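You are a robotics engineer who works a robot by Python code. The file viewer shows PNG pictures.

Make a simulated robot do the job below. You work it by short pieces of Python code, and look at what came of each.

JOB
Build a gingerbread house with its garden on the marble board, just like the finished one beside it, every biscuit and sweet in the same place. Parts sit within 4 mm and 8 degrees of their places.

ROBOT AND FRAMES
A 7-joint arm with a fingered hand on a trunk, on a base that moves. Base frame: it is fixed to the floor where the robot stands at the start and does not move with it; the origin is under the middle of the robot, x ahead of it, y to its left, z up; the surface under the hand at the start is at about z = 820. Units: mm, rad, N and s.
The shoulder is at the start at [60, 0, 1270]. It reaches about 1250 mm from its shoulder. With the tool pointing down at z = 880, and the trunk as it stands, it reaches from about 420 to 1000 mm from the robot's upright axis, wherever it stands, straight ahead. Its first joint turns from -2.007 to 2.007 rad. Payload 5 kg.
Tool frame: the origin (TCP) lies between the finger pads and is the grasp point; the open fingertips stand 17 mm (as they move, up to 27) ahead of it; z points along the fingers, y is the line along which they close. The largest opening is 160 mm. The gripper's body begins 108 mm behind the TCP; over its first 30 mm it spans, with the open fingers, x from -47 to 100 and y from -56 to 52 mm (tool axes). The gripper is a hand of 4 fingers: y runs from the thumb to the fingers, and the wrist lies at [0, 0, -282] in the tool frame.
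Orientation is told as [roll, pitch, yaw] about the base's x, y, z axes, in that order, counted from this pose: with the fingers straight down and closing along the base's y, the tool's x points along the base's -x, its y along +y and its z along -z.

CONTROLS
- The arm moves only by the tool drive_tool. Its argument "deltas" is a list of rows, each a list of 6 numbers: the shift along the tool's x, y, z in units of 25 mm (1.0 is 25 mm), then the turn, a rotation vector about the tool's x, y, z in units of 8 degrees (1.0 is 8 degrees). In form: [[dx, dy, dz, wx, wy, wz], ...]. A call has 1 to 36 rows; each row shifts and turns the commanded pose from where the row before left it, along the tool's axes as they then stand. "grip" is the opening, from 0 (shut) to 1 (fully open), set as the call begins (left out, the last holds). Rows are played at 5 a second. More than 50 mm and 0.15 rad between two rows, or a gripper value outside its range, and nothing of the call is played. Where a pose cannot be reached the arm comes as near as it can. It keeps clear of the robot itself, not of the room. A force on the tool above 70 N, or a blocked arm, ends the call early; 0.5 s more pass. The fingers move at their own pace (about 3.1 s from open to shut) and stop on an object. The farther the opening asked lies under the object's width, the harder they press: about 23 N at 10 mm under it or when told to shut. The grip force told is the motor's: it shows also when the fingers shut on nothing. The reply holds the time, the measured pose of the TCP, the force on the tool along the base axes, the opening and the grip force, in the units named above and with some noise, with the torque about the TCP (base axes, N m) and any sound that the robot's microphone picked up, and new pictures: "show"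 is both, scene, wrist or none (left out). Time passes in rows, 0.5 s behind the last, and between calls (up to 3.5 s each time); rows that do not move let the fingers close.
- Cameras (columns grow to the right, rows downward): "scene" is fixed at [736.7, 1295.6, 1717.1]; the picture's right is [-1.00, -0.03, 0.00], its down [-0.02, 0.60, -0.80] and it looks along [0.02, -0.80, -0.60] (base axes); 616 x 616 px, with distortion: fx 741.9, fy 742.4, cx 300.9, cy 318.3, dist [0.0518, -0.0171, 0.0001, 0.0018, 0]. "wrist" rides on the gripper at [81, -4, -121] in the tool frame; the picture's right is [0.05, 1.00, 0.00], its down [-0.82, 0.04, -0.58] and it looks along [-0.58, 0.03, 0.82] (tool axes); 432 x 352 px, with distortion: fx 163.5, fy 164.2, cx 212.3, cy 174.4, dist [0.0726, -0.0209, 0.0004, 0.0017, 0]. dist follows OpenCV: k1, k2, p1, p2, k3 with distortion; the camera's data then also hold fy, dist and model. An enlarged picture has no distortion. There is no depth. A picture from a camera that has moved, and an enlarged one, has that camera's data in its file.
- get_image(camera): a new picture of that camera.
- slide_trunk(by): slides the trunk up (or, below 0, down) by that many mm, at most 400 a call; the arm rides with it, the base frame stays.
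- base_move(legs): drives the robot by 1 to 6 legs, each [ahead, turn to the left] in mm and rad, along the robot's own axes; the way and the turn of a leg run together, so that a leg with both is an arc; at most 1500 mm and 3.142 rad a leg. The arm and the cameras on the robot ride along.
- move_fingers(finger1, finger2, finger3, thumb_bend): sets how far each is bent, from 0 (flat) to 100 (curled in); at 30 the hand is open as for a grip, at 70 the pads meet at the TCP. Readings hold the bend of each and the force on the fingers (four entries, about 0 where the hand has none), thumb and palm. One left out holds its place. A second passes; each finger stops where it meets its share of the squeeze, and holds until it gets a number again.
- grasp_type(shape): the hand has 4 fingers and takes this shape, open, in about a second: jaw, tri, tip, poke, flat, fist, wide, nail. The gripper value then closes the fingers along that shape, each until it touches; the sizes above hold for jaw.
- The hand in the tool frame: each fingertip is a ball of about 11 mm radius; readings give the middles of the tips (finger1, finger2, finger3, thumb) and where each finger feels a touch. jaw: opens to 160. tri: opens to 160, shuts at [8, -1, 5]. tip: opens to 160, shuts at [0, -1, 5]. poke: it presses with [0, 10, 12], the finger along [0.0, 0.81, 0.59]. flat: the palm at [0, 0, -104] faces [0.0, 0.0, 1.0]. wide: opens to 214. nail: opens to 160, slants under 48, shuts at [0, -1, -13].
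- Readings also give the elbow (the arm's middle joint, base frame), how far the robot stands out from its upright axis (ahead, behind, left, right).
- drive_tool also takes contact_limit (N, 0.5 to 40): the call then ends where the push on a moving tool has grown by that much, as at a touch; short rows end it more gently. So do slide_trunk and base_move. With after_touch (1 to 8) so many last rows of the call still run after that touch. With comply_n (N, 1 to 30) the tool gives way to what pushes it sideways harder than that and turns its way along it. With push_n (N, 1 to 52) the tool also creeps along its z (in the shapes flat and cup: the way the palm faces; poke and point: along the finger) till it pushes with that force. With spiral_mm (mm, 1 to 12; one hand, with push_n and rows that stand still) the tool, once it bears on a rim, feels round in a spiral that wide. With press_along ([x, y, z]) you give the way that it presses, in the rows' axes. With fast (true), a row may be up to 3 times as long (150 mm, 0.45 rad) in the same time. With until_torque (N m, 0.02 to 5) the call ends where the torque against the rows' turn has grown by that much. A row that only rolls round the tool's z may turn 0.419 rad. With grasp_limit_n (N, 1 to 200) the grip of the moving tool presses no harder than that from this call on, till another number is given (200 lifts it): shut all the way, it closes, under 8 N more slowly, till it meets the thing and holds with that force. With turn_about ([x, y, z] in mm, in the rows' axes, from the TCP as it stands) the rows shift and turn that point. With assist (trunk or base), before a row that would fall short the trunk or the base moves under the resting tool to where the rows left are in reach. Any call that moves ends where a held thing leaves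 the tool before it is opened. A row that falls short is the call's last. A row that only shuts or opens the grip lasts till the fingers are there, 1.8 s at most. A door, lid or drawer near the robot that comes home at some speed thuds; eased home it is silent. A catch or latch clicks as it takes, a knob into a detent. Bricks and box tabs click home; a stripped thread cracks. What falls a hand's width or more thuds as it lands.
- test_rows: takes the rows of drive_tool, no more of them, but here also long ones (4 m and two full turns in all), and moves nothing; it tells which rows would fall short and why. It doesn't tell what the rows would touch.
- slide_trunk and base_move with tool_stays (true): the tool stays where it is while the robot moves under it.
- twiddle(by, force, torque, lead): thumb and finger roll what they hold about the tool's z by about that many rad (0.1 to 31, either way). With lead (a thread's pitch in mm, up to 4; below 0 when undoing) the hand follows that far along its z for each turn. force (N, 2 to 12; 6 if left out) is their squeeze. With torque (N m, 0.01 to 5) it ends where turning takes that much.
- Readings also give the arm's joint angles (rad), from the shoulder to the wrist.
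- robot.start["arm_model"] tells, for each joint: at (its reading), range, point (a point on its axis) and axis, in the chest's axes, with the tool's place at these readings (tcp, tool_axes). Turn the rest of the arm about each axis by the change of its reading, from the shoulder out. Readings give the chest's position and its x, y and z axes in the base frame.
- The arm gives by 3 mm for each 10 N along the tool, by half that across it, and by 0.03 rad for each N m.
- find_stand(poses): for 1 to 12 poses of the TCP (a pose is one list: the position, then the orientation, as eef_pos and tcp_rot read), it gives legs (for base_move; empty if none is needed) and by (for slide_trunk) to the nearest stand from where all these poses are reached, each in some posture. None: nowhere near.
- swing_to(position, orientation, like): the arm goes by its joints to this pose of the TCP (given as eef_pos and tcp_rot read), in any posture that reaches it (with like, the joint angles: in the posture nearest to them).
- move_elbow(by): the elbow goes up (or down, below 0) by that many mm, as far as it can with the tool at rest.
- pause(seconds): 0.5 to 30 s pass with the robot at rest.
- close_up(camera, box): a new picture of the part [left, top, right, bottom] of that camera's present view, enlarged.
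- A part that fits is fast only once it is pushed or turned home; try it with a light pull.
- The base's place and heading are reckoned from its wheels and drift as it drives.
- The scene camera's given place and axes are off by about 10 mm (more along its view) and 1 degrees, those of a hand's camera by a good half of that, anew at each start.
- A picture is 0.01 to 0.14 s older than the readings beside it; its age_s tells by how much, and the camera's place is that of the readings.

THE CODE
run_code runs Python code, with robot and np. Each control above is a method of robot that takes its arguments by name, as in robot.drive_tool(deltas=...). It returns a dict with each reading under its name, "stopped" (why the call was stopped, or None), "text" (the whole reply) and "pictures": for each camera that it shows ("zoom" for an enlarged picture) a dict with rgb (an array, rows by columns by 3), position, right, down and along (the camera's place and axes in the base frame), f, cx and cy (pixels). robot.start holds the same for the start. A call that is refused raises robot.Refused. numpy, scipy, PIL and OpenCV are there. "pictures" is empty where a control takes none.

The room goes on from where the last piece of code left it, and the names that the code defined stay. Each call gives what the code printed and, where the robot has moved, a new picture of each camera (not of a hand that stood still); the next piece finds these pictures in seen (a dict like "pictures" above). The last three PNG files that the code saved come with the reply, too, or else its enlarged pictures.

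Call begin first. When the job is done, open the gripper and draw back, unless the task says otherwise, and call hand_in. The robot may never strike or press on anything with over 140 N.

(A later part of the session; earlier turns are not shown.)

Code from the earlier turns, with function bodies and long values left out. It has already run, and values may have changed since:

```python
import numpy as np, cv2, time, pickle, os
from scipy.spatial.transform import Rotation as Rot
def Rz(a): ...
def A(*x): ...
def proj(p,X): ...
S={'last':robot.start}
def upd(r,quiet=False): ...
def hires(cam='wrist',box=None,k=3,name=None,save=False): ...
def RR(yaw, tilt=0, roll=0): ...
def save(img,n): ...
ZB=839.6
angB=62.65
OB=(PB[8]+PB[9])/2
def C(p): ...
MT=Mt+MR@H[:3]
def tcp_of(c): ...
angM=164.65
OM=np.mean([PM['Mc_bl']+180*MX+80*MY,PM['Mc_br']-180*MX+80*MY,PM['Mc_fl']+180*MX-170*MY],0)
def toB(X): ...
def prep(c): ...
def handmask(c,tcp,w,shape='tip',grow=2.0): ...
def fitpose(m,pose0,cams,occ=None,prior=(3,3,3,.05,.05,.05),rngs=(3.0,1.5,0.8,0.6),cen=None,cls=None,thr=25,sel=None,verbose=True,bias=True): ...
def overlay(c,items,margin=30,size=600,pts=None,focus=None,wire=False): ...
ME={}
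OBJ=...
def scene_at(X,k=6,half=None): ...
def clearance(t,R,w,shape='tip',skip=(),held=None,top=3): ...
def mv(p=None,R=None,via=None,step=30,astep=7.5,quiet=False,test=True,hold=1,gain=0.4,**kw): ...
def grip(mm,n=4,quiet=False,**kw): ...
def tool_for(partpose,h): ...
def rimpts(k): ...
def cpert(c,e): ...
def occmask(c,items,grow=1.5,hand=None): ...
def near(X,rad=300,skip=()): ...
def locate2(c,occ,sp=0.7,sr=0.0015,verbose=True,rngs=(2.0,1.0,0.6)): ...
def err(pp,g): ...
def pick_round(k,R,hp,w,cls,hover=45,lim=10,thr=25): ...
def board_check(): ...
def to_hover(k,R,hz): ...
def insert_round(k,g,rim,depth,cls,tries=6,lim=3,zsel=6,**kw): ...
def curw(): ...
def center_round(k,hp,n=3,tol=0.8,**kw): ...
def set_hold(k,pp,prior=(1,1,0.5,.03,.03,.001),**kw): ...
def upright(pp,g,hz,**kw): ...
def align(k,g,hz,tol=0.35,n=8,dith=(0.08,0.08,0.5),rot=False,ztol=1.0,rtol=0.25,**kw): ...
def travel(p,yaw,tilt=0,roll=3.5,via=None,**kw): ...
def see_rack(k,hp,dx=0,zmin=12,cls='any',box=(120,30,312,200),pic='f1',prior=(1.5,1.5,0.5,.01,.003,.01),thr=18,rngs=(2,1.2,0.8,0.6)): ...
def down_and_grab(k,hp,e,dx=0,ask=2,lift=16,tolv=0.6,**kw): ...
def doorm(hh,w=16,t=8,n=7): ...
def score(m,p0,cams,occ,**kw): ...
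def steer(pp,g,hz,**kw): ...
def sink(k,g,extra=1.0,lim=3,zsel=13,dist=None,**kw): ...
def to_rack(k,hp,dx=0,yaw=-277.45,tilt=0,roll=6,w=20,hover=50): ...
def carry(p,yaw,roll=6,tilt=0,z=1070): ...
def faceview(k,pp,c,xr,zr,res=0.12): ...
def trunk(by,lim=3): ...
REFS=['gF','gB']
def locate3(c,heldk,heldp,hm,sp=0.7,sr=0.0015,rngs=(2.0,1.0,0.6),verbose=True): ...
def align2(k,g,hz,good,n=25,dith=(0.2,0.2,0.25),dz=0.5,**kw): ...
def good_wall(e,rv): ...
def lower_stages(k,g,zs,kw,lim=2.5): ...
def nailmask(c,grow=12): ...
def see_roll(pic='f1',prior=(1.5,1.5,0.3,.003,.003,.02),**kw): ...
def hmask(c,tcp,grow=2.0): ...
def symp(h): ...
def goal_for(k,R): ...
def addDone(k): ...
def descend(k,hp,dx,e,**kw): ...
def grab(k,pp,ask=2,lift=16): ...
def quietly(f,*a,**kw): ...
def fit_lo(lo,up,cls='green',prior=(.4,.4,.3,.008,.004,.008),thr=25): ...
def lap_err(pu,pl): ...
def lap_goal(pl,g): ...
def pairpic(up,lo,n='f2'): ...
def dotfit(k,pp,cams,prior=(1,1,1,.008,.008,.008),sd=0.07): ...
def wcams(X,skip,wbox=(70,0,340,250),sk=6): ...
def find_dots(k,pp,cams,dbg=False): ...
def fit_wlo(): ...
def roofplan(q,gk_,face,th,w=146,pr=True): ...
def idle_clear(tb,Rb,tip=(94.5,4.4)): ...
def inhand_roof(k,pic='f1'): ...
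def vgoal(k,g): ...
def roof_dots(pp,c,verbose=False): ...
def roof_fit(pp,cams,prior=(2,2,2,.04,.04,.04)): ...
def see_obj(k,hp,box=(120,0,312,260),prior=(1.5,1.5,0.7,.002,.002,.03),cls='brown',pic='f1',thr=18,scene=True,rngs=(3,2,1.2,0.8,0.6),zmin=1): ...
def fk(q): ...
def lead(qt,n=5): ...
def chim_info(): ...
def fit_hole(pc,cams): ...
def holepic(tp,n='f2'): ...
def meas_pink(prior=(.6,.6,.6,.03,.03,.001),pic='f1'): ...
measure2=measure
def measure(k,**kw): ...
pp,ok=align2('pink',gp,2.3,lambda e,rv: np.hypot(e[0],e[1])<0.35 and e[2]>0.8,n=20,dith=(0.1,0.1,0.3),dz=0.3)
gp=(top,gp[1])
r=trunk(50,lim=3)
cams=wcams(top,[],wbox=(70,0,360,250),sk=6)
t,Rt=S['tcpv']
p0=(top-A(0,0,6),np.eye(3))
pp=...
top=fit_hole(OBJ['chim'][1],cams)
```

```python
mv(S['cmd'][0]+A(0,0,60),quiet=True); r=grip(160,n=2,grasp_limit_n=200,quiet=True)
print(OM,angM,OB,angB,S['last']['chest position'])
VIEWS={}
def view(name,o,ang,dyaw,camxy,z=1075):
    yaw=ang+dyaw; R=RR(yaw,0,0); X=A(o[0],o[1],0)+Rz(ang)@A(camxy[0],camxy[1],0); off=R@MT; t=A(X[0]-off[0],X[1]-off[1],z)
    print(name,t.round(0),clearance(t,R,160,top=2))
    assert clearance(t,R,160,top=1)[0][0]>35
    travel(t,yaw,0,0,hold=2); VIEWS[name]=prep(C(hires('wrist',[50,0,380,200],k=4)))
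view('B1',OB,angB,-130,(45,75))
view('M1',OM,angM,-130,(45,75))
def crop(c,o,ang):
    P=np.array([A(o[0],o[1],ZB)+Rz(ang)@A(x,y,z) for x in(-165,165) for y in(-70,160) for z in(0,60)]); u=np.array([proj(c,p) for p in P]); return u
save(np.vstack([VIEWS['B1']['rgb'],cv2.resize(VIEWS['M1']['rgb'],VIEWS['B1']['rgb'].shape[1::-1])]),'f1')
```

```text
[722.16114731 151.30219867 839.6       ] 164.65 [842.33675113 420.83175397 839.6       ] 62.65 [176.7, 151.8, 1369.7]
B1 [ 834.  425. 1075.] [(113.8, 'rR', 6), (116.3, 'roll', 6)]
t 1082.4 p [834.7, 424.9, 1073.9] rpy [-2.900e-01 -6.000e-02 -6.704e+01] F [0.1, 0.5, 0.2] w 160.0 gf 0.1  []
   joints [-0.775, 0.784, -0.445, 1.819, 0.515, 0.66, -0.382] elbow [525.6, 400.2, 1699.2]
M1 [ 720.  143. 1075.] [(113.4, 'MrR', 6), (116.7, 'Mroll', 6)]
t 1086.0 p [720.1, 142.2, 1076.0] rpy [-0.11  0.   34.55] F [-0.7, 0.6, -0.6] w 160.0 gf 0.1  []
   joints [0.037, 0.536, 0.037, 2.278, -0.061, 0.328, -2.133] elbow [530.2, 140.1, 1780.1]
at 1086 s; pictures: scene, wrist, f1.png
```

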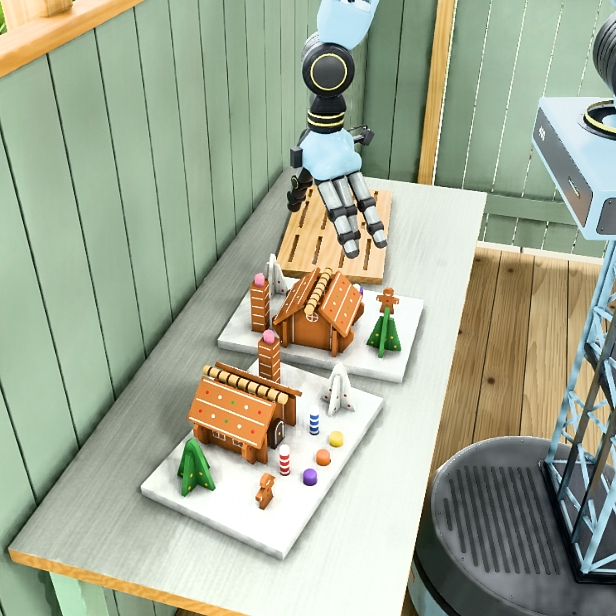

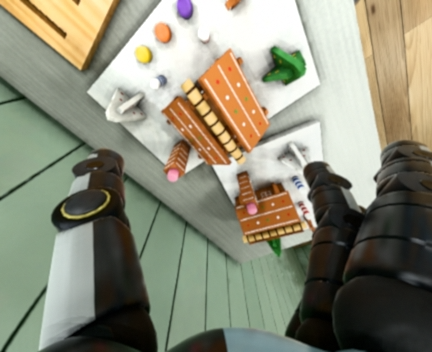

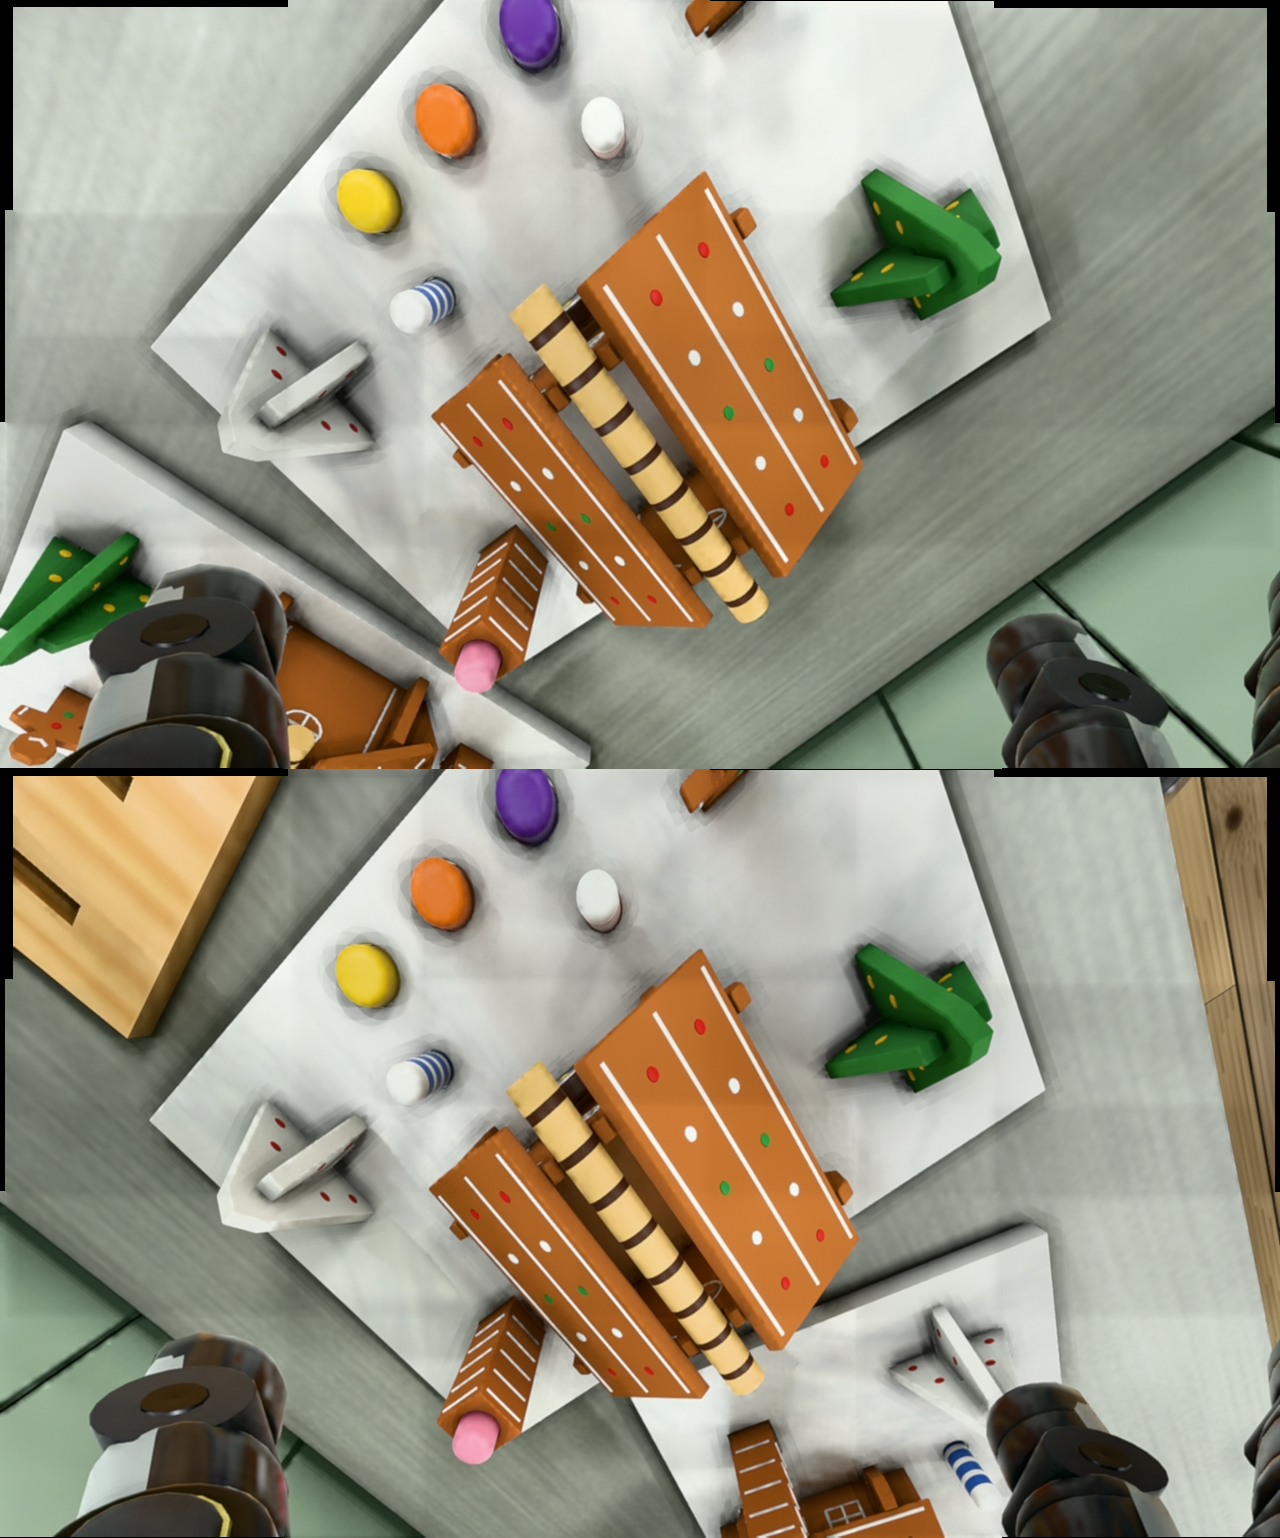

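```python
view('M2',OM,angM,-115,(85,215),z=1040)
mv(S['cmd'][0]+A(0,0,40),quiet=True)
view('B2',OB,angB,-115,(85,215),z=1040)
save(np.vstack([VIEWS['B2']['rgb'],cv2.resize(VIEWS['M2']['rgb'],VIEWS['B2']['rgb'].shape[1::-1])]),'f1')
```

```text
M2 [ 629.   32. 1040.] [(119.9, 'MGup', 6), (123.7, 'Mroll', 1)]
t 1087.6 p [629.4, 31.8, 1039.1] rpy [ 0.23 -0.11 49.56] F [0.0, -0.5, 0.5] w 160.0 gf 0.1  []
   joints [0.36, 0.565, 0.08, 2.44, -0.283, 0.147, -2.459] elbow [522.6, 44.2, 1772.8]
B2 [ 745.  537. 1040.] [(120.2, 'Gup', 6), (123.8, 'roll', 1)]
t 1092.8 p [748.0, 537.3, 1041.3] rpy [  0.11  -0.06 -52.2 ] F [0.6, 0.1, 1.7] w 160.0 gf 0.1  []
   joints [-0.983, 0.812, -0.419, 1.866, 0.564, 0.581, -0.471] elbow [470.7, 462.3, 1686.4]
at 1093 s; pictures: scene, wrist, f1.png
```

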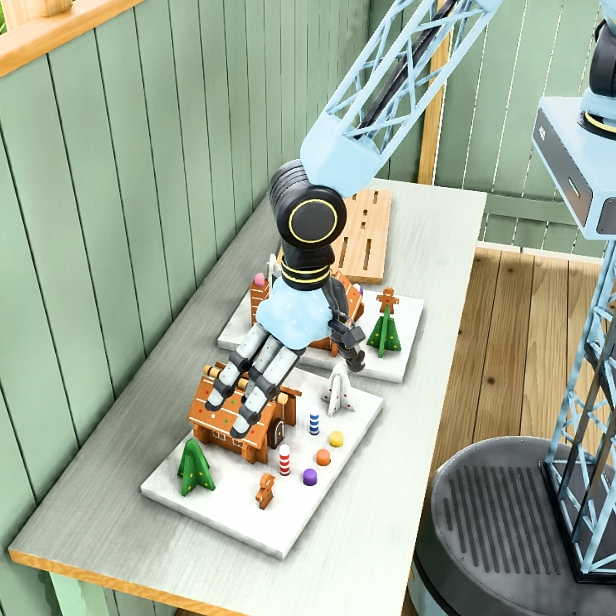

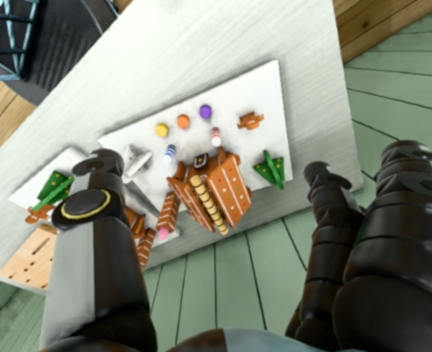

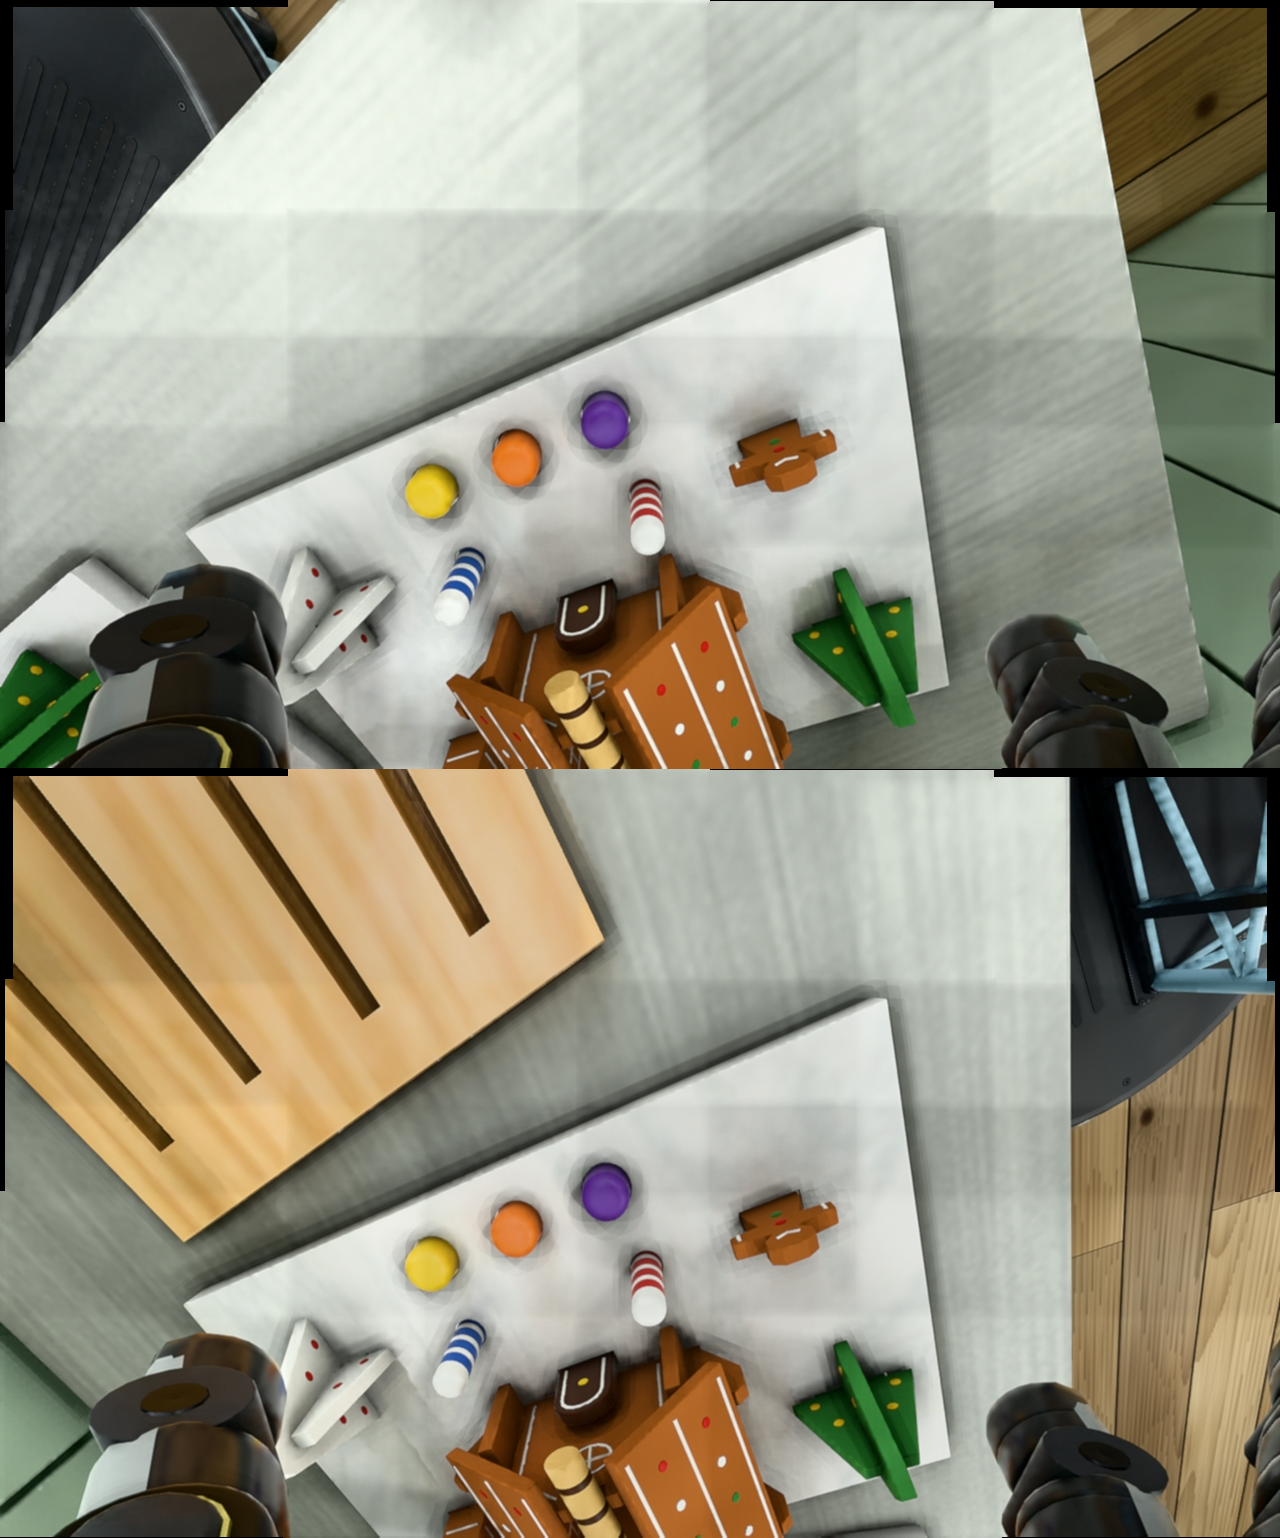

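```python
def toWork(c):
    Rm=Rz(angB-angM); d={k:v for k,v in c.items() if k!='_R'}
    d['position']=OB+Rm@(c['position']-OM)
    for a in('right','down','along'): d[a]=Rm@c[a]
    return prep(d)
REFS.clear(); out={}
for nm,cs in(('mine',[VIEWS['B1'],VIEWS['B2']]),('model',[toWork(VIEWS['M1']),toWork(VIEWS['M2'])])):
    cams=[]
    for c in cs:
        tc=tcp_of(c); cams.append(locate3(c,None,None,handmask(c,tc,160,'tip',2.0)))
    o={}
    for q in('rL','rR'):
        p,n,mx=roof_fit(OBJ[q][1],cams,prior=(2,2,2,.02,.02,.02)); o[q]=(toB(p[0]+p[1]@A(0,0,36)),err(p,OBJ[q][1])[1],n,mx)
    for q,cls,cen in(('roll','brown',0),('pink','any',12),('chim','brown',57),('dY','any',10),('dO','any',10),('dP','any',10),('Gup','green',40),('Glo','green',40),('man','brown',35),('door','choc',25),('cR','any',30),('cB','any',30)):
        m=ME[OBJ[q][0]]; p0=OBJ[q][1]
        occ=[occmask(c,[(mm,pq) for mm,pq in near(p0[0],400,skip=[q]) if (q!='roll' and np.linalg.norm(pq[0]+pq[1]@mm.V.mean(0)-c['position'])<np.linalg.norm(p0[0]+p0[1]@m.V.mean(0)-c['position'])+5)],1.0,handmask(c,tcp_of(c),160,'tip',2.0)) for c in cams]
        try:
            p=fitpose(m,p0,cams,occ=occ,prior=(1.5,1.5,1,.01,.01,.01),cls=cls,rngs=(2.5,1.5,1,.6),verbose=False,sel=lambda P:(P@p0[1].T+p0[0])[:,2]>(ZB+108 if q=='pink' else ZB+2))
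            o[q]=(toB(p[0]+p[1]@A(0,0,cen)),err(p,p0)[1],S['fitinfo']['n'],S['fitinfo']['mad'])
        except Exception as ex: print(q,ex)
    out[nm]=o
for q in out['mine']:
    a,b=out['mine'][q],out['model'].get(q)
    if b: print(q,'mine',a[0].round(1),'model',b[0].round(1),'diff',(a[0]-b[0]).round(1),'deg',(a[1]-b[1]).round(1),a[2],b[2])
```

```text
loc3 n 77 0 mad [0.02] e [1.16 0.14 0.2 ] [-0.6 -0.1  0.1] b [0.29 0.  ]
  loc3 n 46 0 mad [0.03] e [ 0.19 -0.3   0.02] [-0.1  0.2 -0.7] b [-0.17  0.  ]
  loc3 n 80 0 mad [0.03] e [-0.45  0.02 -0.6 ] [1.5 0.6 4.1] b [0.08 0.  ]
  loc3 n 46 0 mad [0.02] e [-0.06 -0.67 -0.71] [-0.5 -0.7  2.7] b [-0.14  0.  ]
rL mine [-43.2   0.4  78. ] model [-43.2  -0.   78.7] diff [ 0.1  0.4 -0.7] deg [0.1 0.  0.2] 13 13
rR mine [43.8  1.3 78.4] model [43.4  0.4 79.4] diff [ 0.4  0.9 -1. ] deg [ 0.3 -0.1  0.2] 15 10
roll mine [  0.9   0.8 102.2] model [ 1.000e-01 -0.000e+00  1.023e+02] diff [ 0.8  0.8 -0.1] deg [ 0.1 -0.   0. ] [167, 27] [169, 24]
pink mine [-111.4  -19.6  111.1] model [-111.9  -20.   111.4] diff [ 0.5  0.3 -0.3] deg [0.1 0.  0. ] [37, 0] [37, 0]
chim mine [-112.1  -20.1   48. ] model [-112.8  -20.3   47.9] diff [0.8 0.2 0.1] deg [ 0.  -0.2 -0.2] [149, 11] [149, 8]
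dY mine [-45.9 143.5   1.8] model [-45.8 143.1   2.1] diff [-0.   0.4 -0.4] deg [-0.1  0.2  0. ] [36, 37] [35, 37]
dO mine [1.000e-01 1.425e+02 1.700e+00] model [1.00e-01 1.43e+02 2.20e+00] diff [ 0.1 -0.5 -0.4] deg [ 0.3  0.3 -0.1] [38, 36] [38, 36]
dP mine [ 46.  143.3   2.5] model [ 45.9 142.9   1.8] diff [0.1 0.4 0.7] deg [-0.  -0.2  0. ] [15, 36] [22, 36]
Gup mine [132.6  -9.8  39.1] model [132.4 -10.3  38.6] diff [0.2 0.6 0.5] deg [0.1 0.  0.1] [112, 88] [115, 88]
Glo mine [132.6 -10.1  31.1] model [132.2 -10.   31. ] diff [ 0.3 -0.1  0.1] deg [-0.1 -0.1 -0.1] [98, 113] [98, 113]
man mine [115.4 104.9  25. ] model [115.2 104.5  25.2] diff [ 0.2  0.3 -0.3] deg [ 0.1 -0.  -0.4] [7, 55] [7, 55]
door mine [ 0.3 58.2 14.5] model [ 0.3 58.3 14.5] diff [ 0. -0.  0.] deg [-0. -0.  0.] [0, 5] [0, 6]
cR mine [ 49.8 100.6  22.5] model [ 50.1 101.1  22.6] diff [-0.3 -0.5 -0.1] deg [0.  0.1 0. ] [86, 81] [87, 82]
cB mine [-50.3 100.5  21.9] model [-50.4 100.7  22.6] diff [ 0.  -0.1 -0.7] deg [ 1.1 -0.1 -0. ] [74, 61] [58, 81]
at 1093 s; pictures: none, as the robot has not moved
```

```python
mv(S['cmd'][0]+A(0,0,90),quiet=True)
r=travel([640,330,1170],-60,0,0,hold=2)
r=upd(robot.pause(seconds=3)); print(r['grip_width'],r['finger forces'])
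board_check()
save(hires('scene',[120,160,460,570],k=3)['rgb'],'f1')
```

```text
t 1096.0 p [640.1, 331.6, 1169.0] rpy [  0.11   0.   -60.33] F [-0.1, 1.1, 0.5] w 160.0 gf 0.0  []
   joints [-0.997, 0.354, -0.63, 2.36, 0.419, 0.527, -0.501] elbow [371.4, 307.9, 1828.0]
t 1099.0 p [640.1, 331.7, 1169.0] rpy [ -0.17  -0.11 -60.28] F [-0.3, -0.6, 0.2] w 160.0 gf 0.1  []
160.0 [0.1, 0.0, 0.1, 0.0, 0.0, 0.0]
  loc scene n 39 mad 0.02 e [-0.09  0.   -0.01] [-0.  0.  0.] b 0.13
at 1099 s; pictures: scene, wrist, f1.png
```

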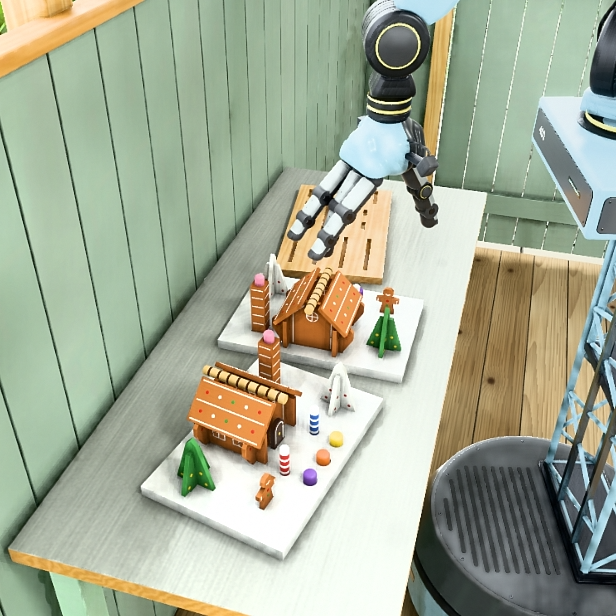

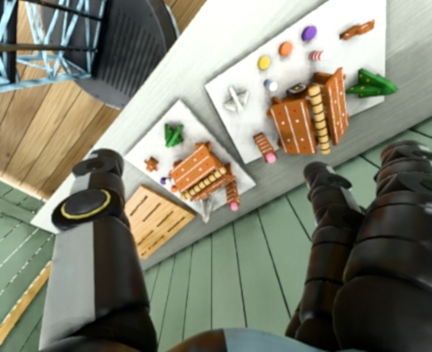

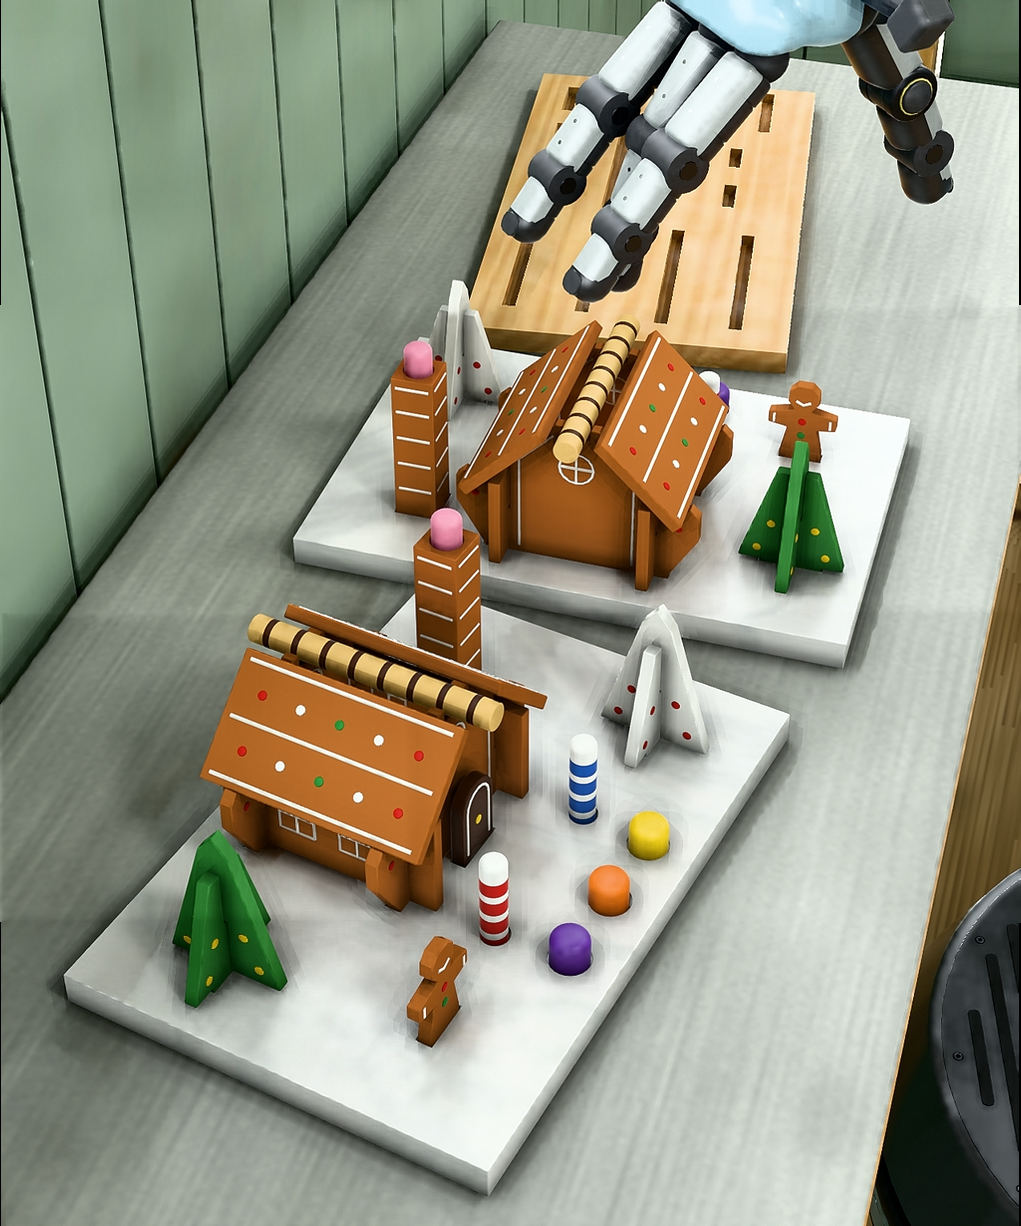

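Request:
hand_in()

```text
Handed in.
```

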